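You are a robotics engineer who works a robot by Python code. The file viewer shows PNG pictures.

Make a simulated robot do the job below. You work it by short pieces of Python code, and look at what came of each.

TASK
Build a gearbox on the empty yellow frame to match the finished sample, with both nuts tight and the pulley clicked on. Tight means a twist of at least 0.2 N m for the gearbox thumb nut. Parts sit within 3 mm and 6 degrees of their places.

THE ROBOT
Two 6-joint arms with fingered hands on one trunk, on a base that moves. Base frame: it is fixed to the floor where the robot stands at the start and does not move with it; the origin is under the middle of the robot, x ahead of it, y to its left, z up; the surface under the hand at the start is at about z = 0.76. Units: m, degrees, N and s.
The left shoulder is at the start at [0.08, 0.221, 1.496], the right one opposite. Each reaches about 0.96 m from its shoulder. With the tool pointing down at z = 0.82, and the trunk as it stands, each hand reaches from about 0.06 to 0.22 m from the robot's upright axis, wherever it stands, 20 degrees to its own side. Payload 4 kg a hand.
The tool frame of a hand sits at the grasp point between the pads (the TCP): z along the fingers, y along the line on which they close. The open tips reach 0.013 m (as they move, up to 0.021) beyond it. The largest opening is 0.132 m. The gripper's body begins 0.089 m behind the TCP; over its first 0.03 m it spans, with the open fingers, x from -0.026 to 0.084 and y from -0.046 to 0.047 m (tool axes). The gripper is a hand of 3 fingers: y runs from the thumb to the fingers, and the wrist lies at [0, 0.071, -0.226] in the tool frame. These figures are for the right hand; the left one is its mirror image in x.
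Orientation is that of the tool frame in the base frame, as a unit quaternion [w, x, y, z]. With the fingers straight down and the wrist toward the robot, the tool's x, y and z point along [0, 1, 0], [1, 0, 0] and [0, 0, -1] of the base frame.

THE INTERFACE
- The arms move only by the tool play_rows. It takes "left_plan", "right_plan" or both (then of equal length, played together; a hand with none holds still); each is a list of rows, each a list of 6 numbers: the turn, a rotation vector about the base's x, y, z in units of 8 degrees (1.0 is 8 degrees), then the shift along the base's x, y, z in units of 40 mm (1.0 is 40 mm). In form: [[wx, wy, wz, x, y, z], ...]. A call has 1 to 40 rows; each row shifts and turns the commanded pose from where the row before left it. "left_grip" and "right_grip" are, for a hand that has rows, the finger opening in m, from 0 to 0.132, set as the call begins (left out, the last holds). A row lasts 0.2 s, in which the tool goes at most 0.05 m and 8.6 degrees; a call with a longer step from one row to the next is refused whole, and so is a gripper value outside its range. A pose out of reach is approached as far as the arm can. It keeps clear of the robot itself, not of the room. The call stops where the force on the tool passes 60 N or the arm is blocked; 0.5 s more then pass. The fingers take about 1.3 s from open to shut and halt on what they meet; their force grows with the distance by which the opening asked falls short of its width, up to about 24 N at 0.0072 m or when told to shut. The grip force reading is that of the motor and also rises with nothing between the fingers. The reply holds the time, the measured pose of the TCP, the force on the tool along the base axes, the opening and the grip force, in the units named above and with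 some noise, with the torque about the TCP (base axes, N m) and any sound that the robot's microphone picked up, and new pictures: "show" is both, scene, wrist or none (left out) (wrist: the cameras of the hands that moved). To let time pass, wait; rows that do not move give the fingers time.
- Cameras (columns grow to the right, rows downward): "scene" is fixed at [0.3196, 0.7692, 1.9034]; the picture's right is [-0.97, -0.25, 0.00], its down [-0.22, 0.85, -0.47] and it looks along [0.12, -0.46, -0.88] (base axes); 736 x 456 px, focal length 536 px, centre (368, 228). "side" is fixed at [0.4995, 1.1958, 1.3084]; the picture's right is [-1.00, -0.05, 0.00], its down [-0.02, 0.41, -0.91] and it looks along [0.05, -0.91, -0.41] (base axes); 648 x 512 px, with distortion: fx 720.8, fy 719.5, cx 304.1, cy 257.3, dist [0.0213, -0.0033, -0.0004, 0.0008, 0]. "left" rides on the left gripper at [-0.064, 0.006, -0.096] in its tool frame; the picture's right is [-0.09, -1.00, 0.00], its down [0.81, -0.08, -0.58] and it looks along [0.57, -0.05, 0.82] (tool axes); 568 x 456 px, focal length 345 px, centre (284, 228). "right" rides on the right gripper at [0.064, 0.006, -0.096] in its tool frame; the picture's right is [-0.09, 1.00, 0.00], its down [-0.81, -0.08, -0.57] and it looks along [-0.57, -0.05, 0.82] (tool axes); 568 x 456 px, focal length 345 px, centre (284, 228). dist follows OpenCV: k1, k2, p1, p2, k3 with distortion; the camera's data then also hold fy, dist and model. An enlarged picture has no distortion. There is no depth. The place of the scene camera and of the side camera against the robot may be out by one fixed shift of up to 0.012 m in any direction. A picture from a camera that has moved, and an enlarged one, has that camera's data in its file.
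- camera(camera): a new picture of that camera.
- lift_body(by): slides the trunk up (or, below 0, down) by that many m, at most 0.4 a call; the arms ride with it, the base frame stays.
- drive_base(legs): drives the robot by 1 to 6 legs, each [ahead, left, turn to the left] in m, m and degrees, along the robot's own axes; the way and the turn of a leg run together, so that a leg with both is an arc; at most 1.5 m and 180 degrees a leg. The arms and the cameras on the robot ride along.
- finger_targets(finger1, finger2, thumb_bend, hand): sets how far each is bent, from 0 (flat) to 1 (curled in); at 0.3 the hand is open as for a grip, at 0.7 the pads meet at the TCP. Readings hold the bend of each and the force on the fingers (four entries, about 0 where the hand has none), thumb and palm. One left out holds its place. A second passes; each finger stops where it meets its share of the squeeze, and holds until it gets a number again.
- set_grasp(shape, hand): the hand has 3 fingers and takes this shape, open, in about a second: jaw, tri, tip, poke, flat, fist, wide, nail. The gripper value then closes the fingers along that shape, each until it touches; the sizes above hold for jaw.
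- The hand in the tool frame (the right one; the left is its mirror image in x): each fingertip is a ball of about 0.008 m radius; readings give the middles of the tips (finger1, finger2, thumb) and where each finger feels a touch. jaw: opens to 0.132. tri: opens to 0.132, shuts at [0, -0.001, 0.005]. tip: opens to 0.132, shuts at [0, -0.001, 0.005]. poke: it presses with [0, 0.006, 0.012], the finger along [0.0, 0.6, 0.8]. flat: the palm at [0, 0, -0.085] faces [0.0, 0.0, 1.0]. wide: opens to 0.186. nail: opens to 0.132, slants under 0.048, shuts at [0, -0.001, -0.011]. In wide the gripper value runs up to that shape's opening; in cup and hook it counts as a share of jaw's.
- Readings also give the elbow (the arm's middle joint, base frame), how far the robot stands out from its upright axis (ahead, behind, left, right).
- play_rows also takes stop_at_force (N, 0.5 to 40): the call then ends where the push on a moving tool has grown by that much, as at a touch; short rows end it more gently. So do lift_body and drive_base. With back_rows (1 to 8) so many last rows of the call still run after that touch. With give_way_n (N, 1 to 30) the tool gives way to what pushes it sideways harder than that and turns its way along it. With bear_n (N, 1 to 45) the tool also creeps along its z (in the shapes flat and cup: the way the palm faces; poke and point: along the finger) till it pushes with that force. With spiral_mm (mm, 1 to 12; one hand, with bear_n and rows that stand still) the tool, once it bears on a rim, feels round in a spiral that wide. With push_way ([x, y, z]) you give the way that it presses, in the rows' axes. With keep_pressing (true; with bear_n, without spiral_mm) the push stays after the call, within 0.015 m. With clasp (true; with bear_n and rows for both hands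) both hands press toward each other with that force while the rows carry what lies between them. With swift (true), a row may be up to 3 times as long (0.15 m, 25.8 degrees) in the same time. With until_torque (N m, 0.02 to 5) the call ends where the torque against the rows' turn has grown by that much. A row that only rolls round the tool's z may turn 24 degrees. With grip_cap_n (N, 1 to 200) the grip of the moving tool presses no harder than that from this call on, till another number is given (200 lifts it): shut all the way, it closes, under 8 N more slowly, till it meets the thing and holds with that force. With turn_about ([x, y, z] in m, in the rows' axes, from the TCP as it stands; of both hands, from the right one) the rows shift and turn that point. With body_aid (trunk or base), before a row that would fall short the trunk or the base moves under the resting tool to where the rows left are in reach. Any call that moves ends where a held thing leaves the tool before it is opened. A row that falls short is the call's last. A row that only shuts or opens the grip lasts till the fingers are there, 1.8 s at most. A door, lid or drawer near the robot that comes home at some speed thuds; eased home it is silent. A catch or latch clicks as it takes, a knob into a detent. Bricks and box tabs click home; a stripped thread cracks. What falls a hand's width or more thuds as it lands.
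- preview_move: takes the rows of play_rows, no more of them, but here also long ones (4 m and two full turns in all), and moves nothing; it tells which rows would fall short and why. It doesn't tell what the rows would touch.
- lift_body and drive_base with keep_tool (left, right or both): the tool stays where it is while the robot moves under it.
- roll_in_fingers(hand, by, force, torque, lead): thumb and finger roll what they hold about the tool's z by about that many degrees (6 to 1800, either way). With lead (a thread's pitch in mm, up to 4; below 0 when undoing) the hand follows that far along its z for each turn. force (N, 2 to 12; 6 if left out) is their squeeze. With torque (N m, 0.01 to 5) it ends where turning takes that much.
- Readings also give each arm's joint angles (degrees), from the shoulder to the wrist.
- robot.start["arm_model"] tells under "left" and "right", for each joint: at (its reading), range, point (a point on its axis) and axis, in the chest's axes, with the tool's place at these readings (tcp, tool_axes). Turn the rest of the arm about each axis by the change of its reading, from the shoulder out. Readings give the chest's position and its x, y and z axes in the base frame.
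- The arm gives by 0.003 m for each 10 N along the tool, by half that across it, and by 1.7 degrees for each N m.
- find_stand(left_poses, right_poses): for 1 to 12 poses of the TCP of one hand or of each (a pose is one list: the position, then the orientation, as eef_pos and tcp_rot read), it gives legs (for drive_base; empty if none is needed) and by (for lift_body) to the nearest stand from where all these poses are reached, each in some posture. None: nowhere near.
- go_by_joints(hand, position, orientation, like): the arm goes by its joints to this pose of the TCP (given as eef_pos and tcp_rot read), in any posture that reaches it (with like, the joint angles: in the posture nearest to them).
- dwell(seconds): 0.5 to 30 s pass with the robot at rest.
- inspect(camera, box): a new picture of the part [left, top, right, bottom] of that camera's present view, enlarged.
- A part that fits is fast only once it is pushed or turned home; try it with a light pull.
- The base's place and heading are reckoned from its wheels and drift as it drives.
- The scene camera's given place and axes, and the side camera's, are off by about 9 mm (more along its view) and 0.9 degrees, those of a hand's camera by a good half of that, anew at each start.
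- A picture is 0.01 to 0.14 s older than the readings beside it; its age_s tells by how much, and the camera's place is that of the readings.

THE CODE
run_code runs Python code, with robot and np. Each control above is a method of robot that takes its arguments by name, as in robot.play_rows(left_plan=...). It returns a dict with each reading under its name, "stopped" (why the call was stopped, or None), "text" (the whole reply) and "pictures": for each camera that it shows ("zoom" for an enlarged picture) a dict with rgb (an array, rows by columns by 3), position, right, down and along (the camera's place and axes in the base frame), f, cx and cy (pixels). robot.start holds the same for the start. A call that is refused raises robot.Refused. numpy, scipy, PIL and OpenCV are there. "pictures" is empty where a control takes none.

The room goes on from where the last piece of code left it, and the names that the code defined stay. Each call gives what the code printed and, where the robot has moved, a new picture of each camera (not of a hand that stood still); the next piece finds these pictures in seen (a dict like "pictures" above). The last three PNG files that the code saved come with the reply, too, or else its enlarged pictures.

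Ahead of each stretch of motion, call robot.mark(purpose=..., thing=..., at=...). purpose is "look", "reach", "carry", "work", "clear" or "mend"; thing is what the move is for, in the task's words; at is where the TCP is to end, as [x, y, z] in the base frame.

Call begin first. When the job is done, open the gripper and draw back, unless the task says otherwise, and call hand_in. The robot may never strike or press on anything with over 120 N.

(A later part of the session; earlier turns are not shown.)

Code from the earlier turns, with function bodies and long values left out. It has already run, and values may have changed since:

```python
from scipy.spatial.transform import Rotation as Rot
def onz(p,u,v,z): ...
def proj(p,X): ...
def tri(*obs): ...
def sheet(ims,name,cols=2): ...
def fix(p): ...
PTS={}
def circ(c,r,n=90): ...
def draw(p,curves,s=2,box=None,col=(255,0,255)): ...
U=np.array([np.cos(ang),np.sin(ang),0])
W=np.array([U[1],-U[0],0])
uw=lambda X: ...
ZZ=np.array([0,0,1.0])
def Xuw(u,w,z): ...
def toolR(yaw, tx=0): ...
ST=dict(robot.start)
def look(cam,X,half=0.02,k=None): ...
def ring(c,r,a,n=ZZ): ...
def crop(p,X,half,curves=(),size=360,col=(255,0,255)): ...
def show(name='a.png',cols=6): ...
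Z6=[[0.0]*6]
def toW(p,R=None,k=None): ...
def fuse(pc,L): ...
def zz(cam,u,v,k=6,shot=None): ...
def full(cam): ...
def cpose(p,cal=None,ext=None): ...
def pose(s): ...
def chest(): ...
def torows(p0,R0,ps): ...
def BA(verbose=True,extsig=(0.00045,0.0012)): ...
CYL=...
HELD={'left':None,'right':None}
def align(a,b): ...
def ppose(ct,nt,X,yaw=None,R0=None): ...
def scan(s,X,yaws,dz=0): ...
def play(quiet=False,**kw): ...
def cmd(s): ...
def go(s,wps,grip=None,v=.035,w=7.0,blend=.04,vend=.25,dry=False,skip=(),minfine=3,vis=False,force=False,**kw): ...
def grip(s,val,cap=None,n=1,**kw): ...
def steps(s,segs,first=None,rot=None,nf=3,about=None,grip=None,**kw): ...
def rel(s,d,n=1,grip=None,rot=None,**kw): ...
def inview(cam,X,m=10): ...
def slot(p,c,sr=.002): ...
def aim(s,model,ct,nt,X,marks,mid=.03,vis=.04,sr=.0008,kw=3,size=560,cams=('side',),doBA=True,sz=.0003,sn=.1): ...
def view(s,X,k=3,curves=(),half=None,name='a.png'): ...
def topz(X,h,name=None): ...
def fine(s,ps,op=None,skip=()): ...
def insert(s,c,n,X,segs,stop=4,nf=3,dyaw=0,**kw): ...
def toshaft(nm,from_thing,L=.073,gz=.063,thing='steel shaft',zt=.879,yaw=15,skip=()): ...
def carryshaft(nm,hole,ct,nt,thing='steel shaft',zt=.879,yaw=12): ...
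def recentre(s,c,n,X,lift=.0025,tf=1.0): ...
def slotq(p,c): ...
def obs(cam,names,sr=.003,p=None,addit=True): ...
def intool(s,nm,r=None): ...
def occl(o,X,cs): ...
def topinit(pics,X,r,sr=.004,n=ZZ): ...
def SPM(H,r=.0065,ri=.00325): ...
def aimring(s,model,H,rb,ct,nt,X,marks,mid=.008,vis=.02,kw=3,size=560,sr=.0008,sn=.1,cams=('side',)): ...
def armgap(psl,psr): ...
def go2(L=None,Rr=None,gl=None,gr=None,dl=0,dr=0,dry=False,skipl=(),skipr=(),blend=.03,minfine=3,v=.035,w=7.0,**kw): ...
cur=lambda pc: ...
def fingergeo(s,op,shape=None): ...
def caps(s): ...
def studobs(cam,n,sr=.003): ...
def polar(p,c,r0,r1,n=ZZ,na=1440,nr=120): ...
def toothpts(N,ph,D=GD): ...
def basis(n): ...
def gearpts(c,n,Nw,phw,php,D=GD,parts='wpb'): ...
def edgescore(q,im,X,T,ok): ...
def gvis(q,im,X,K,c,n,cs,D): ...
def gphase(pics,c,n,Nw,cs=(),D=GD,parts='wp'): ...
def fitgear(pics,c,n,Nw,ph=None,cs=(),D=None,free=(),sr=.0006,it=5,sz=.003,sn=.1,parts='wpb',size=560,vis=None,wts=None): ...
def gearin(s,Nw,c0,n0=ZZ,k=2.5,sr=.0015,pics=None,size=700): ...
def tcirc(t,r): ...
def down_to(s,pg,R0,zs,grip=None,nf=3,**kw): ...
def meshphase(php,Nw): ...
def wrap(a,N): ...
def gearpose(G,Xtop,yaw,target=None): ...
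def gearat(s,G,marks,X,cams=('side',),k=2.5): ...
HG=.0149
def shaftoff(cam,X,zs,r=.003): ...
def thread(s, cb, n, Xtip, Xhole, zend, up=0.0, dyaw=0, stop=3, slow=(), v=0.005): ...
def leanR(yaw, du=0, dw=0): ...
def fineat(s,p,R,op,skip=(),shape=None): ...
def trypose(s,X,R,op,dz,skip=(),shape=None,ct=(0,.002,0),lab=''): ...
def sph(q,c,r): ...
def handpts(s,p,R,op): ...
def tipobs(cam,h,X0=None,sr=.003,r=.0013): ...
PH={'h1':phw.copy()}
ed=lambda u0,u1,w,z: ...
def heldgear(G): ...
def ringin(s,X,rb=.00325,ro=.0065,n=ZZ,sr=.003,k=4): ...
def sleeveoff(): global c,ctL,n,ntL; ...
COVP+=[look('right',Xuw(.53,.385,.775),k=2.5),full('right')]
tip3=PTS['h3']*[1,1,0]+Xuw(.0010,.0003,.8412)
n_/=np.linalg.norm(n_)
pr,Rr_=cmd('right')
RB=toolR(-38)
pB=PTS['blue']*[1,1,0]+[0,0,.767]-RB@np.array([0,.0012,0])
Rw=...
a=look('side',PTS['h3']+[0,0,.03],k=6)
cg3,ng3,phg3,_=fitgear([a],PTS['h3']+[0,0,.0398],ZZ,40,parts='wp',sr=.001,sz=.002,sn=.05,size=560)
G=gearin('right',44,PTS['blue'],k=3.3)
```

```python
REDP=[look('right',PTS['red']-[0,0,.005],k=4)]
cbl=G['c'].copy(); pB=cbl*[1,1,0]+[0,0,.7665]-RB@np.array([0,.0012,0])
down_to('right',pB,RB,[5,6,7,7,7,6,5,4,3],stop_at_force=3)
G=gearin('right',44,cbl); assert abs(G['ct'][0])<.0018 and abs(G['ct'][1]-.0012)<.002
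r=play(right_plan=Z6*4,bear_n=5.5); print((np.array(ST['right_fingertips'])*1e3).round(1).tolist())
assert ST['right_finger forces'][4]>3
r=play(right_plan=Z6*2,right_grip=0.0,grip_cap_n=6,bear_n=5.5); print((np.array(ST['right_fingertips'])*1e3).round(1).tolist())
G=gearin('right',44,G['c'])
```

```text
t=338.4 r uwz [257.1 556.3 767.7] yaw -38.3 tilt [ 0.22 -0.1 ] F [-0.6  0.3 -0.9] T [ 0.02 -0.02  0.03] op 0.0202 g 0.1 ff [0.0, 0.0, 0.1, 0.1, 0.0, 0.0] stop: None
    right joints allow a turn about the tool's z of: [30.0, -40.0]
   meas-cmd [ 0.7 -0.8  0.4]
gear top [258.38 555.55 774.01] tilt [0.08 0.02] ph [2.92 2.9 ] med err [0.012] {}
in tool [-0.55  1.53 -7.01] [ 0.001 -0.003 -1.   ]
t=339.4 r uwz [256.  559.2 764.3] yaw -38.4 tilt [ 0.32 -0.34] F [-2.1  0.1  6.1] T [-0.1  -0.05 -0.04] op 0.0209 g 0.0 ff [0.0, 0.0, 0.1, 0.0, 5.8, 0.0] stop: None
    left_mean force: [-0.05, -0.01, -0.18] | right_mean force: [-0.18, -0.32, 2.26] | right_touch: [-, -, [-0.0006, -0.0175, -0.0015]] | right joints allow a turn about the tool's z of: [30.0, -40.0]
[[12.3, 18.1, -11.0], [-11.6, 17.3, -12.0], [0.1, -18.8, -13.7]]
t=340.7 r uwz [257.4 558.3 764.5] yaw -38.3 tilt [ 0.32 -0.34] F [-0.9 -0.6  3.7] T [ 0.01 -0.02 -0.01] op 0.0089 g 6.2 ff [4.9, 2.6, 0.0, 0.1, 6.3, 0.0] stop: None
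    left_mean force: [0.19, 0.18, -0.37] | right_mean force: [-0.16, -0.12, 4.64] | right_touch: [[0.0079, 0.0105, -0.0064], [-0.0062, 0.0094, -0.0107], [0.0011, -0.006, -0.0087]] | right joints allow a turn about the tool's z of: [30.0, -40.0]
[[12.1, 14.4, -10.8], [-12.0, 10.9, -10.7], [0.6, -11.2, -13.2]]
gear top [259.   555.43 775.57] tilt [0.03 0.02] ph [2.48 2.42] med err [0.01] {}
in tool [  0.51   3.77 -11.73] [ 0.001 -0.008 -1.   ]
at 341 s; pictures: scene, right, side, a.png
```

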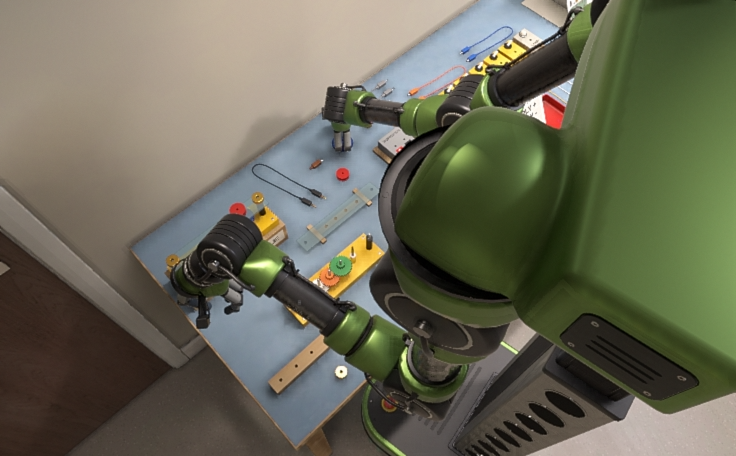

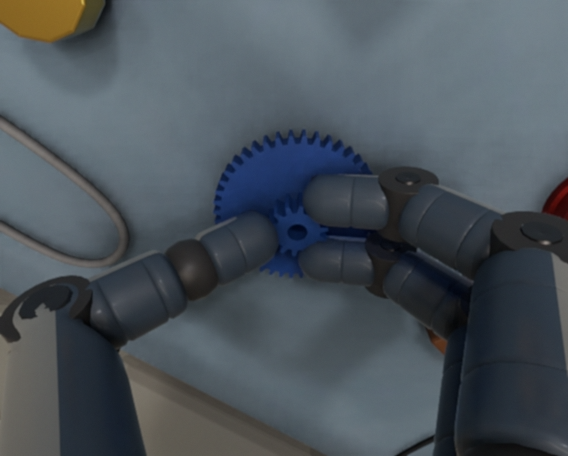

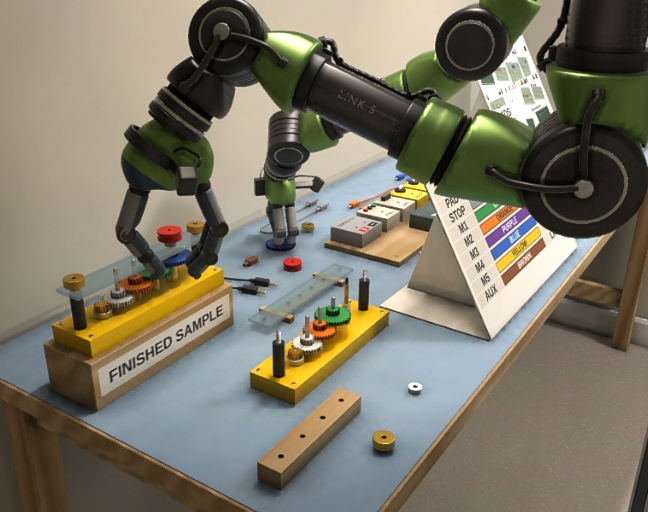

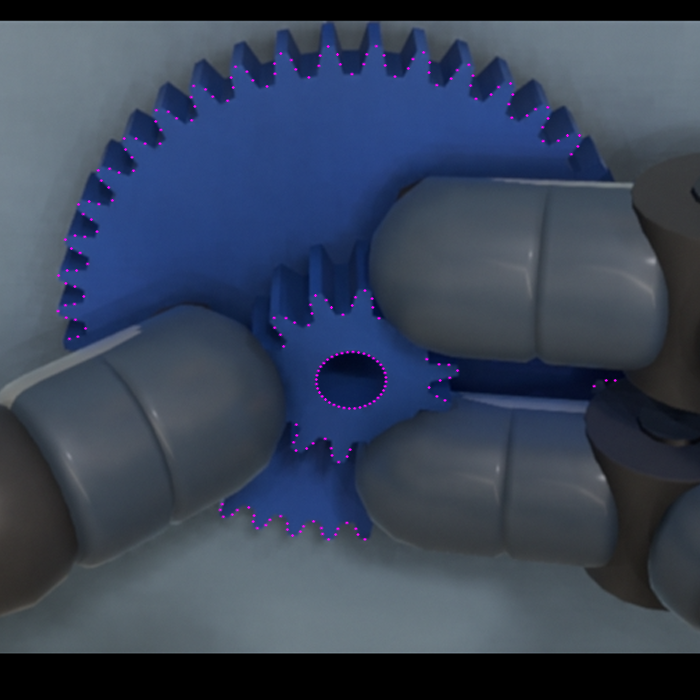

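```python
robot.mark(purpose='carry',thing='blue gear onto the brass shaft',at=[float(x) for x in PTS['h4']+[0,0,.037]])
tip4=PTS['h4']*[1,1,0]+Xuw(-.0001,.0003,.8573)
r=steps('right',[(6,2),(16,2)])
p,R=pose('right'); G=gearin('right',44,p+R@G['ct'],R@G['nt']); assert G['ct'][2]<-.0103
pT,RT=gearpose(G,tip4+[0,0,HG+.006],3,meshphase(PH['h3'][1],44)); HELD['right']=heldgear(G); pr,Rr_=cmd('right')
Rw=[(pr+[0,0,.06]+.01*U,Rr_),(Xuw(.33,.525,.93),toolR(-31)),(Xuw(.46,.38,.945),toolR(-9)),(pT+[0,0,.04]+.005*W,RT),(pT,RT)]
go2(None,Rw,skipr=('h4s',))
G=gearat('right',G,['spD','scFL','scBL','scFR','scBR'],tip4)
print('phase err',np.degrees(wrap(meshphase(PH['h3'][1],44)-G['ph'][0],44)))
g,o,pp=shaftoff('side',PTS['h4'],[.825,.832,.838]); print('tip4 lateral',((tip4-PTS['h4'])@g*1e3).round(2),'gear',((G['c']-HG*G['n']-PTS['h4'])@g*1e3).round(2))
```

```text
t=342.2 r uwz [256.2 557.1 784. ] yaw -38.3 tilt [ 0.14 -0.03] F [ 0.5 -0.2  0.2] T [-0.01 -0.   -0.01] op 0.0087 g 6.1 ff [3.1, 2.5, 0.0, 0.0, 4.5, 0.1] stop: None
    right_touch: [[0.0062, 0.0089, -0.0078], [-0.0065, 0.0077, -0.01], [0.001, -0.0054, -0.0117]] | right joints allow a turn about the tool's z of: [50.0, -40.0]
   meas-cmd [-1.2 -1.3 -2.5]
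gear top [258.   553.6  795.07] tilt [-1.07 -0.46] ph [1.25 1.04] med err [0.013] {}
in tool [  0.64   3.55 -11.42] [ 0.021 -0.009 -1.   ]
yaw trim -4.04
right 17 rows; unreachable [] clear {'sign': (0.036, 14), 'sample': (0.117, 11), 'wall': (0.085, 0), 'col': (0.053, 16)} 
   q end [ -49.   -6.    0.   98.  -37.  -74. -116.] J4min 54 J6 -80..-54 |J7|max 128
   near (mm,row): {'h3s': (24, 16), 'studR': (27, 16), 'sl2s': (37, 16), 'rig': (38, 0), 'sign': (39, 14)}
   rows 17 gap between arms (0.117, 15)
t=346.2 r uwz [482.  276.6 866.9] yaw -0.9 tilt [ 1.14 -0.69] F [-0.4 -0.   0.3] T [0.   0.02 0.02] op 0.0082 g 5.7 ff [2.8, 2.2, 0.1, 0.0, 3.5, 0.0] stop: None
    right_touch: [[0.0056, 0.0087, -0.0095], [-0.0061, 0.0087, -0.0106], [0.002, -0.0054, -0.0103]] | right joints allow a turn about the tool's z of: [70.0, -40.0]
   meas-cmd [ 0.  -1.1  0.1]
    right miss [ 0.4 -0.5 -0.4] q [-49.8, -6.7, 0.0, 99.2, -36.7, -73.9, -115.5] elbow [0.191 0.028 1.115]
spD not in view
right scFL off [-1.   -0.73] r 2.60 0 1 
right scBL off [-1.06 -0.81] r 2.60 0 1 
scFR not in view
right scBR off [-0.66 -0.49] r 2.60 0 1 
gear top [482.41 274.09 877.76] tilt [-1.19 -0.09] ph [ 4.35 11.33] med err [0.016] {}
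gear top [482.44 274.12 877.72] tilt [-1.37 -0.18] ph [ 4.26 11.35] med err [0.043, 0.017] {}
in tool [  0.61   3.39 -11.08] [ 0.043 -0.009 -0.999] bottom off [1.2  0.15 5.53]
phase err 1.5398094375225349
lateral dir [-0.51 -0.86  0.  ] offs [ 0.05 -0.    0.1 ]
tip4 lateral -0.17 gear -0.91
at 346 s; pictures: scene, right, side, a.png
```

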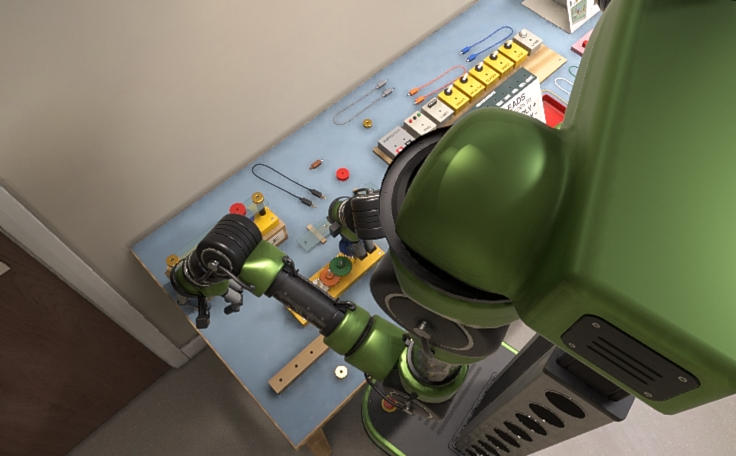

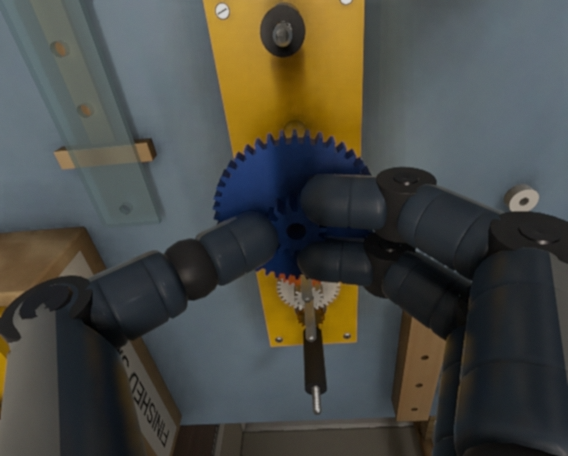

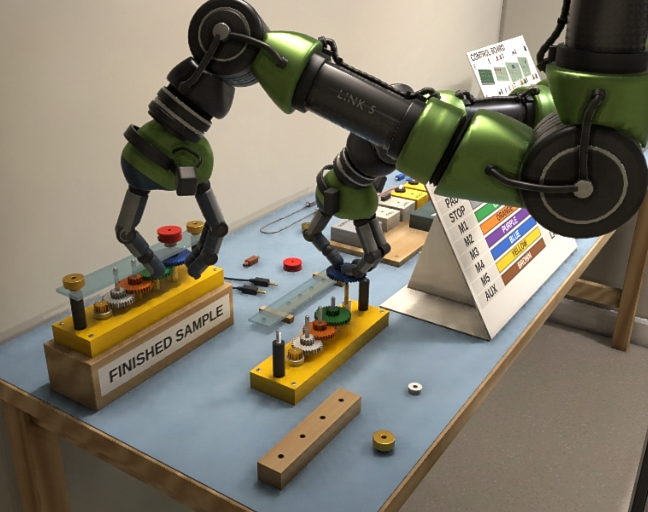

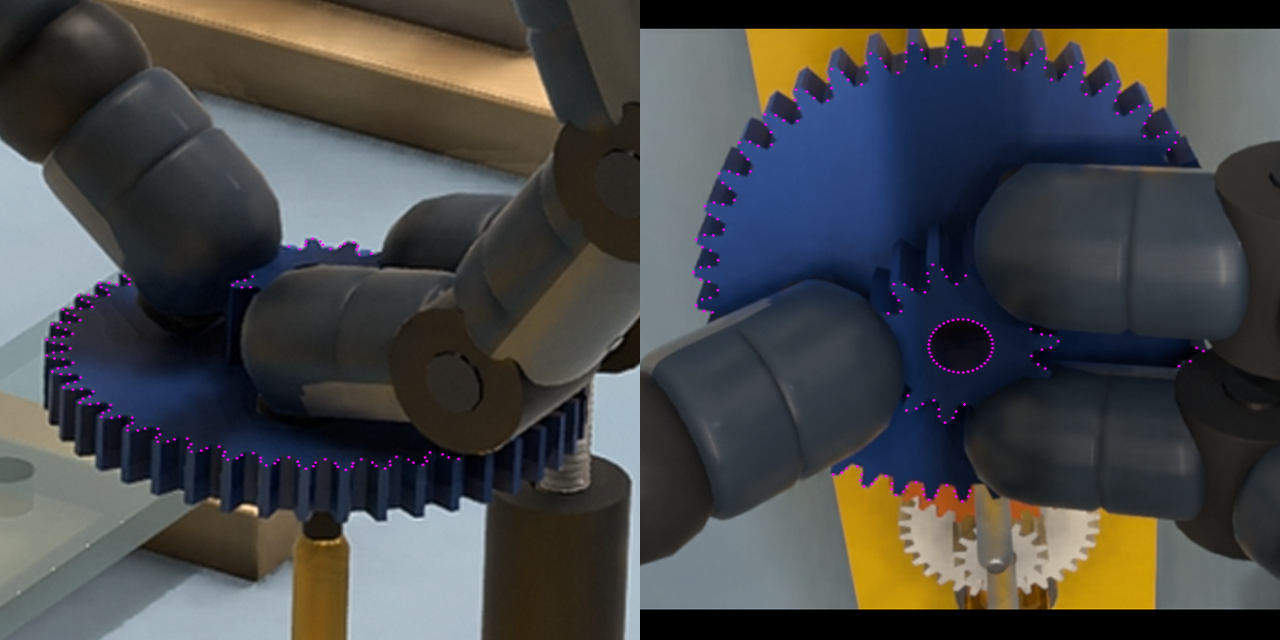

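```python
COVP+=[look('right',Xuw(.50,.385,.775),k=2.0),full('right')]
tip4=PTS['h4']*[1,1,0]+Xuw(-.0002,.0001,.8573)
r=thread('right',G['c']-HG*G['n'],G['n'],tip4,PTS['h4'],.8164,stop=3,dyaw=1.5)
a,b=view('right',PTS['h4']+[0,0,.04],k=2.2)
```

```text
t=350.9 r uwz [481.2 276.4 820.3] yaw 0.6 tilt [ 2.1  -0.55] F [-1.3  0.2 -0.6] T [-0.03 -0.01  0.01] op 0.0083 g 5.8 ff [3.4, 3.0, 0.0, 0.0, 3.9, 0.0] stop: stopped in row 16 (right hand): the force on the tool changed by as much as was asked; the commanded pose now lies on the row's line, as far along as the tool got
    right_touch: [[0.0055, 0.0092, -0.0079], [-0.006, 0.0083, -0.01], [0.0012, -0.0049, -0.0111]] | right joints allow a turn about the tool's z of: [80.0, -40.0] | stopped in row 16 (right hand): the force on the tool changed by as much as was asked; the commanded pose now lies on the row's line, as far along as the tool got
   rows 16 part end [ 0.1 -0.2  0. ]
at 351 s; pictures: scene, right, side, a.png
```

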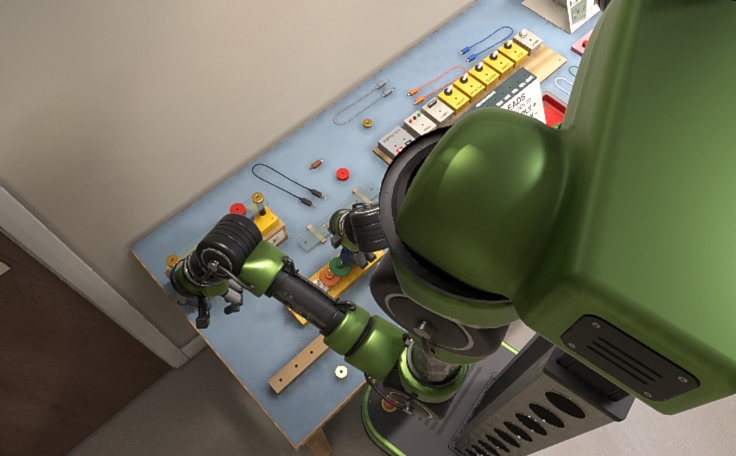

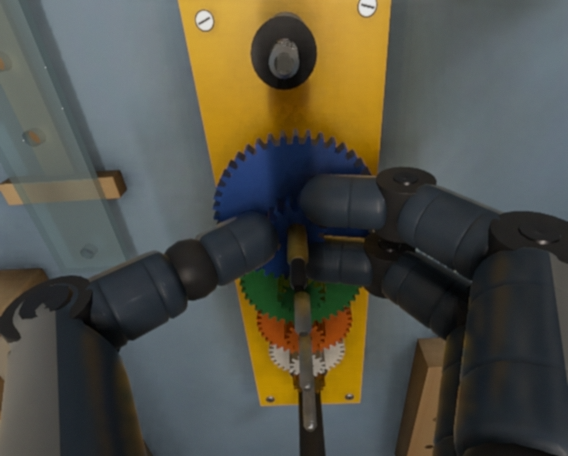

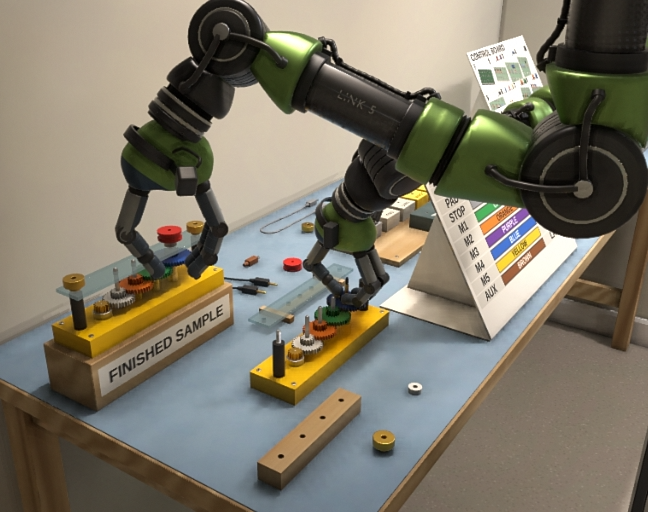

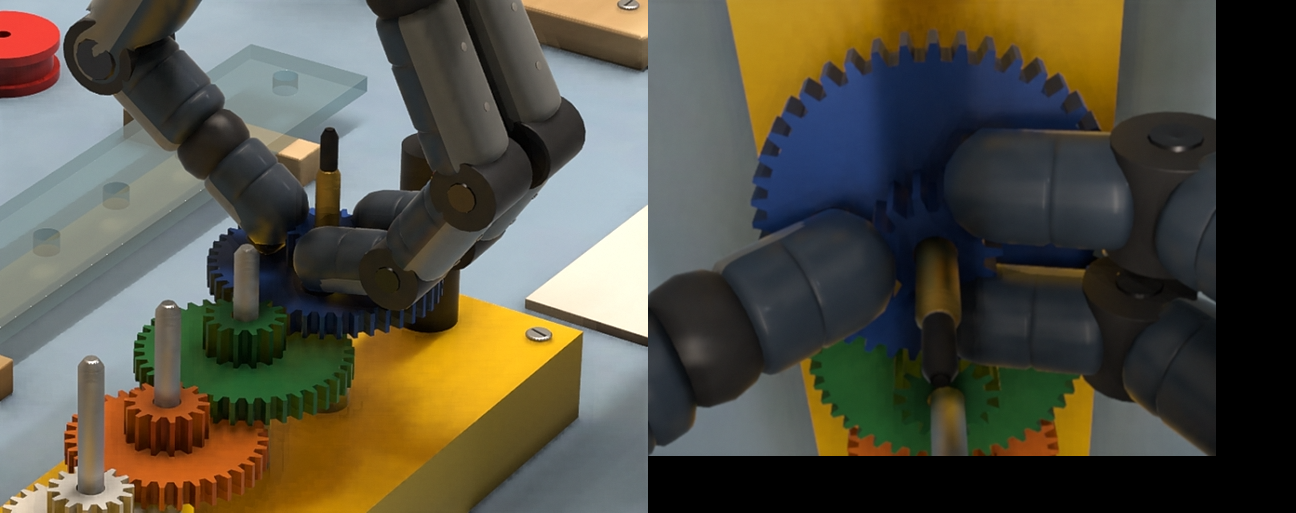

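```python
print([(i,p['cam'],p['shot'],round(p['f'])) for i,p in enumerate(COVP)])
sl=look('side',Xuw(.545,.385,.775),k=6); sr_=look('side',Xuw(.35,.385,.775),k=6)
def enh(p,s=1): 
    im=p['rgb'].astype(float); lo,hi=np.percentile(im,[2,98]); return np.clip((im-lo)/(hi-lo)*255,0,255).astype(np.uint8)
sheet([enh(sl),enh(sr_),enh(COVP[4]),enh(COVP[6])],'a.png')
sheet([enh(COVP[8]),enh(COVP[13]),enh(COVP[14]),enh(COVP[11])],'b.png')
```

```text
[(0, 'left', 'left@213.3', 1036), (1, 'left', 'left@213.3', 1036), (2, 'left', 'left@213.3', 1381), (3, 'left', 'left@213.3', 345), (4, 'left', 'left@222.4', 1381), (5, 'left', 'left@222.4', 1381), (6, 'left', 'left@222.4', 1720), (7, 'left', 'left@222.4', 345), (8, 'left', 'left@235.9', 864), (9, 'left', 'left@235.9', 1036), (10, 'left', 'left@235.9', 345), (11, 'left', 'left@271.3', 690), (12, 'left', 'left@271.3', 345), (13, 'left', 'left@278.0', 864), (14, 'left', 'left@278.0', 1210), (15, 'left', 'left@278.0', 345), (16, 'left', 'left@306.6', 552), (17, 'left', 'left@306.6', 345), (18, 'right', 'right@326.1', 864), (19, 'right', 'right@326.1', 345), (20, 'right', 'right@346.2', 690), (21, 'right', 'right@346.2', 345)]
at 351 s; pictures: a.png, b.png
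```

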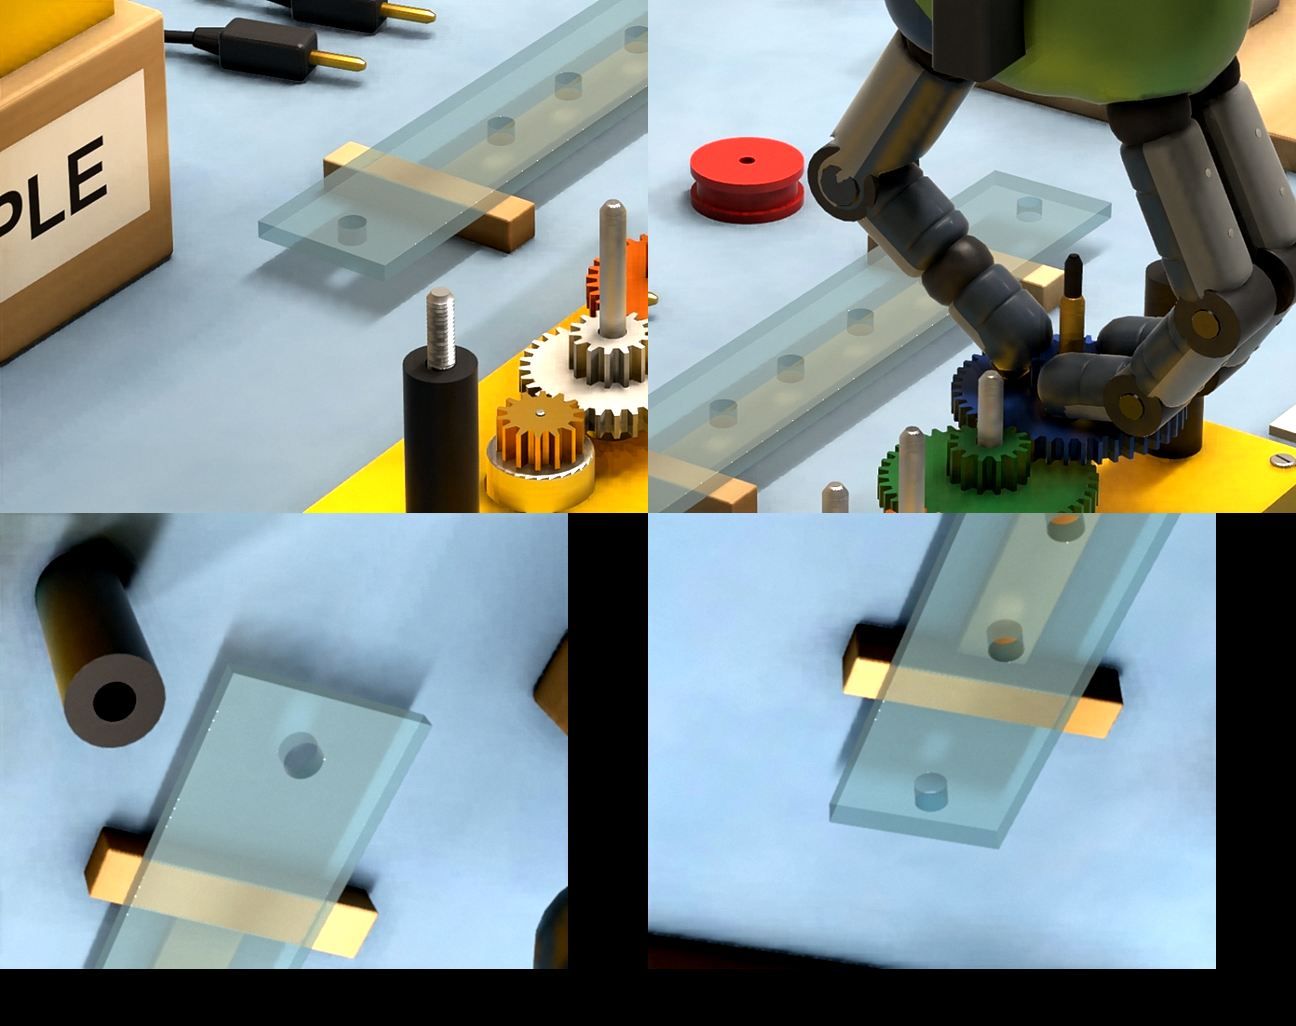

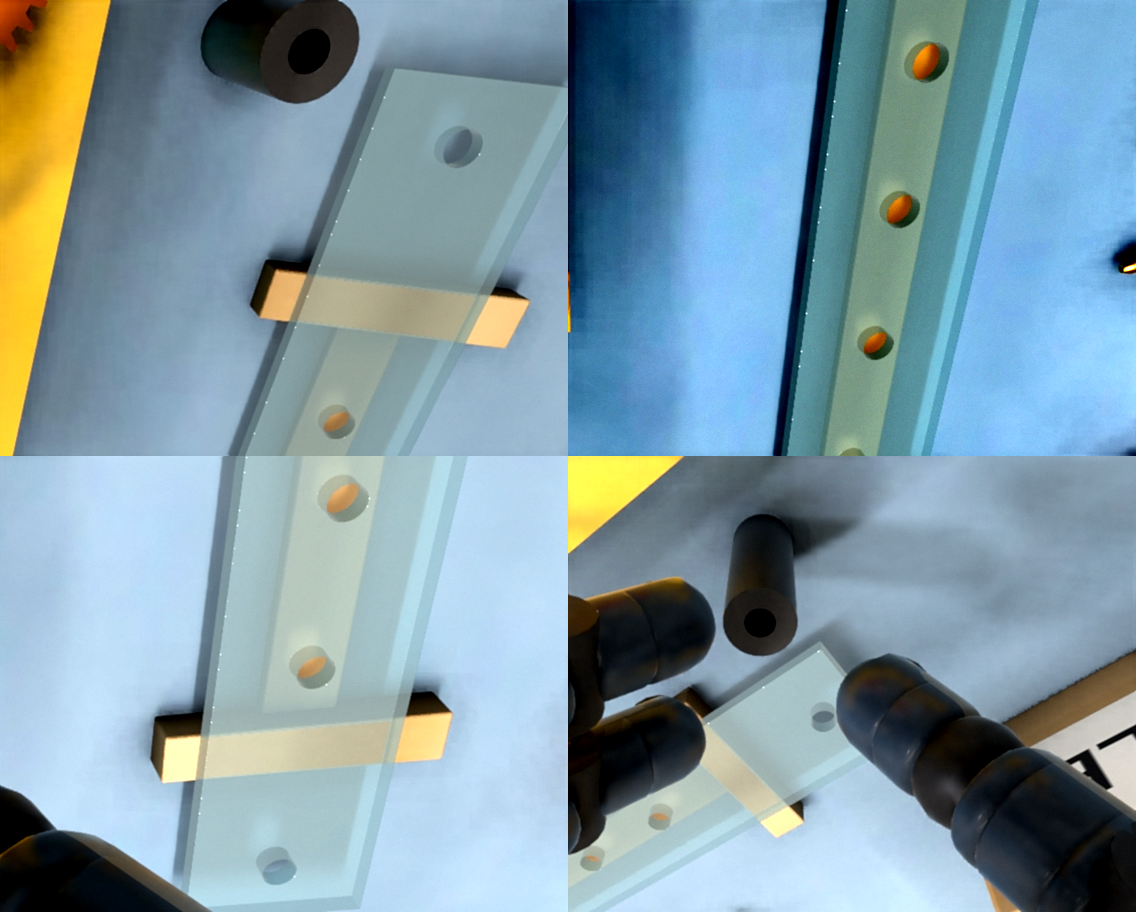

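```python
qs1,qs2,q4,q6_,q8,q14=[fix(p) for p in(sl,sr_,COVP[4],COVP[6],COVP[8],COVP[14])]
CV={}
for nme,o in dict(FL=[(qs1,384,266),(q4,235,160),(q8,394,70)],BL=[(qs1,259,222),(q4,431,211)],hL=[(qs1,352,223),(q4,302,245),(q8,461,148)],FR=[(qs2,463,204),(q6_,182,309)],BR=[(qs2,348,170),(q6_,350,335)],hR=[(qs2,381,204),(q6_,283,285)]).items():
    X,e=tri(*o); CV[nme]=X; print(nme,(uw(X)*1e3).round(1),e)
zt=np.mean([v[2] for v in CV.values()])
for nme,(q,u,v) in dict(h1=(qs1,501,124),h2=(qs1,568,80),h3=(qs2,213,315)).items(): CV[nme]=onz(q,u,v,zt); print(nme,(uw(CV[nme])*1e3).round(1))
ax=(CV['hL']-CV['hR'])*[1,1,0]; Lc=np.linalg.norm(ax); ax/=Lc; print('stud pitch',Lc,'angle',np.degrees(np.arctan2(ax@W,ax@U)))
ay=np.cross(ZZ,-ax); mid=(CV['hL']+CV['hR'])/2
for k,v in CV.items(): print(k,round((v-mid)@ax*1e3,1),round((v-mid)@ay*1e3,1))
fm=(PTS['studL']+PTS['studR'])/2; print([(h,(uw(PTS[h]-fm)*1e3).round(2)[:2]) for h in('studL','h1','h2','h3','h4','studR')])
print('thick',(uw(CV['FL'])[2]-np.array([z for z in np.arange(.76,.78,.0001) if proj(qs1,CV['FL']*[1,1,0]+[0,0,z])[1]>proj(qs1,CV['FL'])[1]+15]).max())*1e3)
```

```text
FL [539.7 371.2 773.7] [0.0001, 0.0002, 0.0001]
BL [540.1 410.4 774. ] [0.0002, 0.0002]
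hL [527.2 390.6 773.9] [0.0001, 0.0003, 0.0002]
FR [295.4 372.  773.1] [0.0, 0.0]
BR [296.4 411.2 773.9] [0.0004, 0.0004]
hR [309.8 391.2 773.5] [0.0002, 0.0002]
h1 [462.1 391.1 773.7]
h2 [431.4 390.9 773.7]
h3 [397.  391.1 773.7]
stud pitch 0.21743808173002643 angle -0.15635487380650162
FL 121.2 -19.4
BL 121.6 19.8
hL 108.7 -0.0
FR -123.0 -19.2
BR -122.1 19.9
hR -108.7 -0.0
h1 43.6 0.3
h2 12.9 0.1
h3 -21.5 0.1
[('studL', array([108.92,  -0.36])), ('h1', array([44.28, -0.06])), ('h2', array([13.02,  0.01])), ('h3', array([-20.74,   0.17])), ('h4', array([-56.97,   0.21])), ('studR', array([-108.92,    0.36]))]
thick 4.289650425401859
at 351 s; pictures: none, as the robot has not moved
```

```python
zf=.8541
def lv(X,items): return [circ(X*[1,1,0]+[0,0,zf+z],r) for z,r in items]
ims=[]
for nm_,it in(('SnutL',[(0,.008),(.049,.008),(.053,.0035),(.0694,.0125)]),('SnutR',[(0,.008),(.049,.008),(.053,.0035),(.0694,.0125)]),('Sred',[(.053,.009),(.0604,.009),(.0766,.017)])):
    X=PTS[nm_]*[1,1,0]+[0,0,zf+.058]; a=look('side',X,k=6); ims.append(crop(a,X,.026,lv(PTS[nm_],it),520))
for nm_ in('nutB','spD','red'):
    X=PTS[nm_]-[0,0,.006]; a=look('side',X,k=6); ims.append(crop(a,X,.026,[circ(PTS[nm_],dict(nutB=.0125,spD=.009,red=.017)[nm_]),circ(PTS[nm_]*[1,1,0]+[0,0,.7594],dict(nutB=.0125,spD=.009,red=.017)[nm_])],520))
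sheet(ims,'a.png',3)
```

```text
at 351 s; pictures: a.png
```

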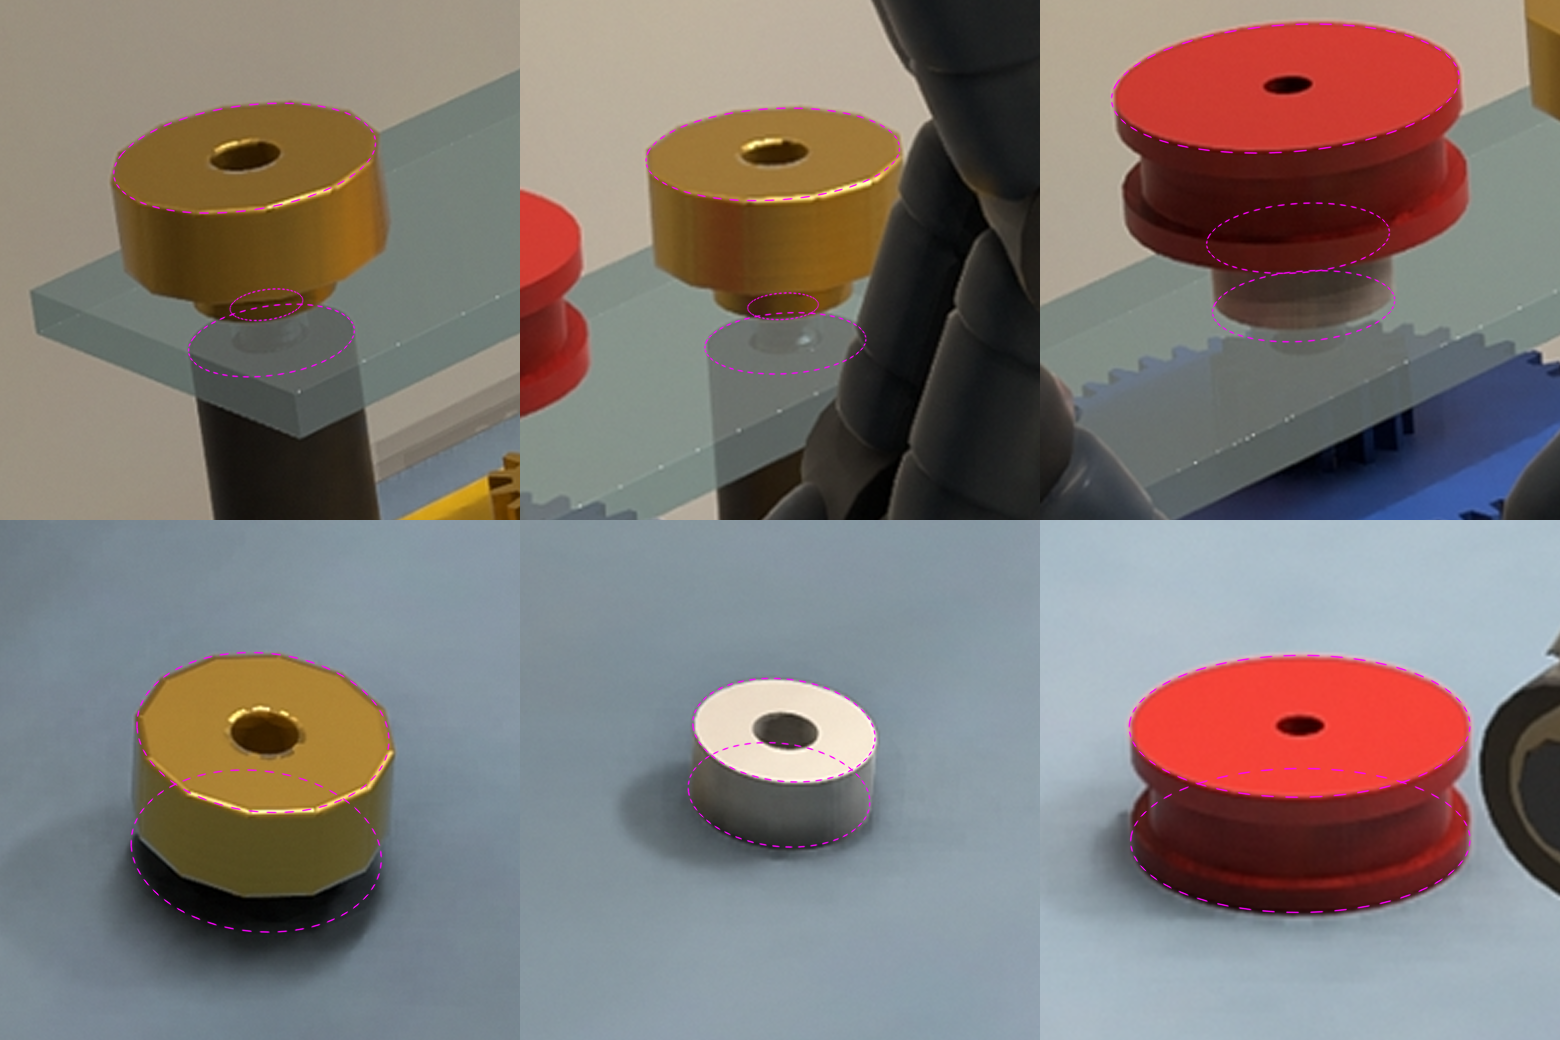

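```python
HELD['right']=None; CYL['blueW']=(PTS['h4']+[0,0,.0385],.0286); CYL['blueP']=(PTS['h4']+[0,0,.0475],.0098)
cvc=Xuw(.4182,.3910,.7717)
for y in(0,): 
    for z in(.776,.83,.90): trypose('left',cvc*[1,1,0]+[0,0,z],toolR(y),.052,0,lab='cover %d %.2f'%(y,z),ct=(0,0,0))
for z in(.839,.87,.90): trypose('left',fm*[1,1,0]+[0,0,z],toolR(0),.04,0,lab='place %.2f'%z,ct=(0,0,0))
for y in(-35,-45,-55): trypose('right',PTS['nutA']*[1,1,0]+[0,0,.759],toolR(y),.036,0,lab='nutA %d'%y)
pr,Rr_=cmd('right'); RN=toolR(-48); pN=PTS['nutA']*[1,1,0]+[0,0,.759]-RN@np.array([0,.002,0])
Rw=[(pr+[0,0,.055],Rr_),(pr+[0,0,.085]+.008*W,Rr_),(Xuw(.45,.39,.945),toolR(-12)),(Xuw(.27,.53,.935),toolR(-38)),(pN+[0,0,.10]+.01*U,RN),(pN+[0,0,.055],RN)]
RC=toolR(-.16); pC=cvc+[0,0,.004]
Lw=[(Xuw(.62,.33,.94),toolR(25)),(Xuw(.46,.385,.90),toolR(4)),(pC+[0,0,.075],RC),(pC+[0,0,.05],RC)]
P=go2(Lw,Rw,gl=.052,dl=11,dry=True,skipr=('h4s','blueW','blueP','spXs','greenP','greenW'))
```

```text
cover 0 0.78  J4 64 J6 -42 J7 -134 {'sign': 29} {'blueW': 41, 'sl2s': 46, 'studR': 51}
cover 0 0.83  J4 77 J6 -51 J7 -140 {'sign': 33} {'blueW': 50, 'sl2s': 54, 'studR': 56}
cover 0 0.90  J4 90 J6 -62 J7 -146 {} {'sign': 71, 'studR': 82, 'sl2s': 88}
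place 0.84  J4 104 J6 -50 J7 -153 {'col': 30} {'greenW': 10, 'greenP': 14, 'h2s': 17}
place 0.87  J4 109 J6 -54 J7 -155 {'col': 30} {'h2s': 26, 'h3s': 27, 'greenP': 37}
place 0.90  J4 114 J6 -59 J7 -157 {'col': 30} {'h2s': 50, 'h3s': 51, 'h4s': 54}
nutA -35  J4 45 J6 -39 J7 -119 {'sign': 38} {'rig': -3, 'wall': 62, 'sign': 207}
nutA -45  J4 42 J6 -45 J7 -106 {'sign': 46} {'rig': 2, 'wall': 69, 'sign': 205}
nutA -55  J4 38 J6 -50 J7 -95 {} {'rig': 7, 'wall': 77, 'sign': 197}
left 15 rows; unreachable [] clear {'sign': (0.032, 14), 'sample': (0.069, 8), 'wall': (0.251, 13), 'col': (0.037, 4)} 
   q end [ -40.    8.    0.   76.  -24.  -50. -140.] J4min 76 J6 -77..-50 |J7|max 147
   near (mm,row): {'blueW': (49, 14), 'sampleTop': (51, 8), 'studR': (54, 14), 'sl2s': (54, 14), 'SnutR': (56, 8)}
right 19 rows; unreachable [] clear {'sign': (0.037, 2), 'sample': (0.12, 5), 'wall': (0.087, 17), 'col': (0.053, 1)} 
   q end [   7.   18.    0.   60.  -37.  -56. -114.] J4min 60 J6 -80..-56 |J7|max 128
   near (mm,row): {'h3s': (14, 0), 'spTs': (23, 0), 'rig': (24, 18), 'sl2s': (25, 0), 'studR': (28, 0)}
   rows 26 gap between arms (0.099, 24)
   ok every row is in reach
left
at 351 s; pictures: scene, side
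```

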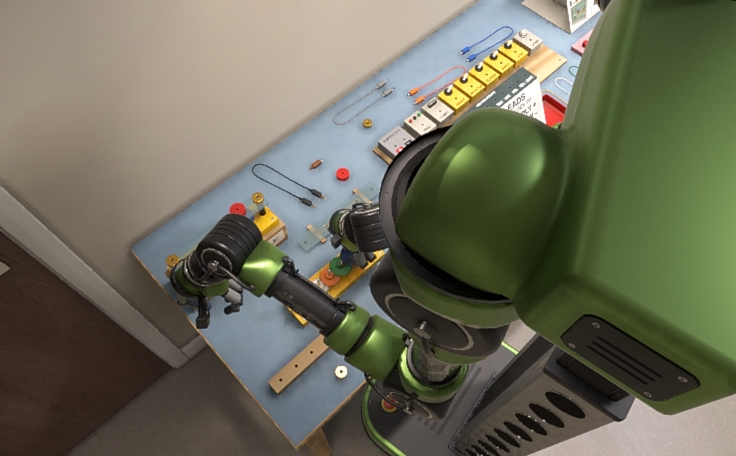

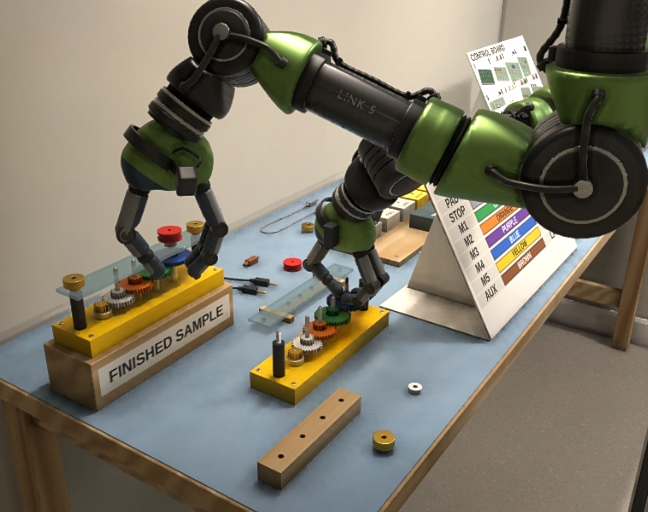

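```python
robot.mark(purpose='clear',thing='blue gear',at=[float(x) for x in pr+[0,0,.085]])
grip('right',.024)
RN=toolR(-54); pN=PTS['nutA']*[1,1,0]+[0,0,.759]-RN@np.array([0,.002,0])
Rw=[(pr+[0,0,.055],Rr_),(pr+[0,0,.085]+.008*W,Rr_),(Xuw(.45,.39,.945),toolR(-12)),(Xuw(.27,.53,.935),toolR(-41)),(pN+[0,0,.10]+.01*U,RN),(pN+[0,0,.055],RN)]
robot.mark(purpose='reach',thing='clear cover (left hand); thumb nut (right hand)',at=[float(x) for x in pC])
go2(Lw,Rw,gl=.052,gr=.034,dl=11,skipr=('h4s','blueW','blueP','spXs','greenP','greenW'))
def covermodel(c,ax_,n=ZZ,L=.122,Wd=.0196,th=.004,holes=True):
    ay_=np.cross(ax_,n)*-1; ay_=np.cross(n,-ax_); cv=[]
    for dz in(0,-th): cv.append(np.array([c+a*L*ax_+b*Wd*ay_+dz*n for a,b in((1,1),(1,-1),(-1,-1),(-1,1),(1,1))]))
    for s_ in HS_: cv.append(ring(c+s_*ax_,.0035,np.linspace(0,2*np.pi,40),n))
    return cv
HS_=[.1089,.0443,.013,-.0207,-.057,-.1089]
b=look('left',cvc,k=1.6); axc=Rot.from_euler('z',.16,degrees=True).apply(U); print(uw(axc))
def dense(cv): return [np.concatenate([np.linspace(a,b_,30) for a,b_ in zip(c_[:-1],c_[1:])]) if len(c_)==5 else c_ for c_ in cv]
sheet([draw(b,dense(covermodel(cvc+[0,0,.002],axc)),s=2)],'a.png',1)
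```

```text
t=352.8 r uwz [481.1 276.4 820.1] yaw 0.6 tilt [ 2.1  -0.55] F [-0.4  0.6  1.9] T [ 0.02 -0.02 -0.03] op 0.0236 g 0.1 ff [0.2, 0.3, 0.0, 0.0, 0.8, 0.0] stop: None
    left_mean force: [0.09, 0.2, 0.21] | right_mean force: [-0.04, 0.24, 0.84] | right_touch: [-, [-0.0119, 0.0182, -0.0033], [-0.0046, -0.0178, -0.0022]] | right joints allow a turn about the tool's z of: [80.0, -40.0]
   tips [[11.7, 18.3, -10.7], [-11.8, 19.0, -11.8], [-0.5, -20.5, -12.7]]
left 15 rows; unreachable [] clear {'sign': (0.032, 14), 'sample': (0.069, 8), 'wall': (0.251, 13), 'col': (0.037, 4)} 
   q end [ -40.    8.    0.   76.  -24.  -50. -140.] J4min 76 J6 -77..-50 |J7|max 147
   near (mm,row): {'blueW': (49, 14), 'sampleTop': (51, 8), 'studR': (54, 14), 'sl2s': (54, 14), 'SnutR': (56, 8)}
right 19 rows; unreachable [] clear {'sign': (0.037, 2), 'sample': (0.12, 5), 'wall': (0.087, 17), 'col': (0.053, 1)} 
   q end [   6.   19.    0.   58.  -39.  -60. -108.] J4min 58 J6 -80..-60 |J7|max 127
   near (mm,row): {'rig': (18, 18), 'h3s': (22, 0), 'spTs': (28, 0), 'sl2s': (29, 0), 'studR': (33, 0)}
   rows 26 gap between arms (0.096, 24)
t=359.8 l uwz [416.9 389.9 825.8] yaw -0.2 tilt [-0.39  0.15] F [-0.4  0.3  0.6] T [ 0.02 -0.    0.  ] op 0.0518 g 0.1 ff [0.1, 0.0, 0.0, 0.0, 0.0, 0.1] stop: None
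t=359.8 r uwz [168.5 555.7 813.3] yaw -53.8 tilt [0.01 0.22] F [0.2 0.5 0.7] T [-0.03 -0.03 -0.01] op 0.0344 g 0.0 ff [0.1, 0.0, 0.0, 0.0, 0.0, 0.1] stop: None
    left joints allow a turn about the tool's z of: [20.0, -320.0] | right joints allow a turn about the tool's z of: [60.0, -40.0]
   meas-cmd [-1.3 -1.1  0.1]
   meas-cmd [ 0.9  0.9 -0.7]
    left miss [-1.  -0.2  0.4] q [-40.7, 7.1, 0.0, 77.2, -25.1, -51.4, -139.2] elbow [0.587 0.029 1.124]
    right miss [0.7 1.6 0.1] q [6.4, 18.6, 0.0, 59.7, -38.4, -60.2, -108.7] elbow [0.205 0.186 1.147]
[ 1.     -0.0028  0.    ]
at 360 s; pictures: scene, right, left, side, a.png
```

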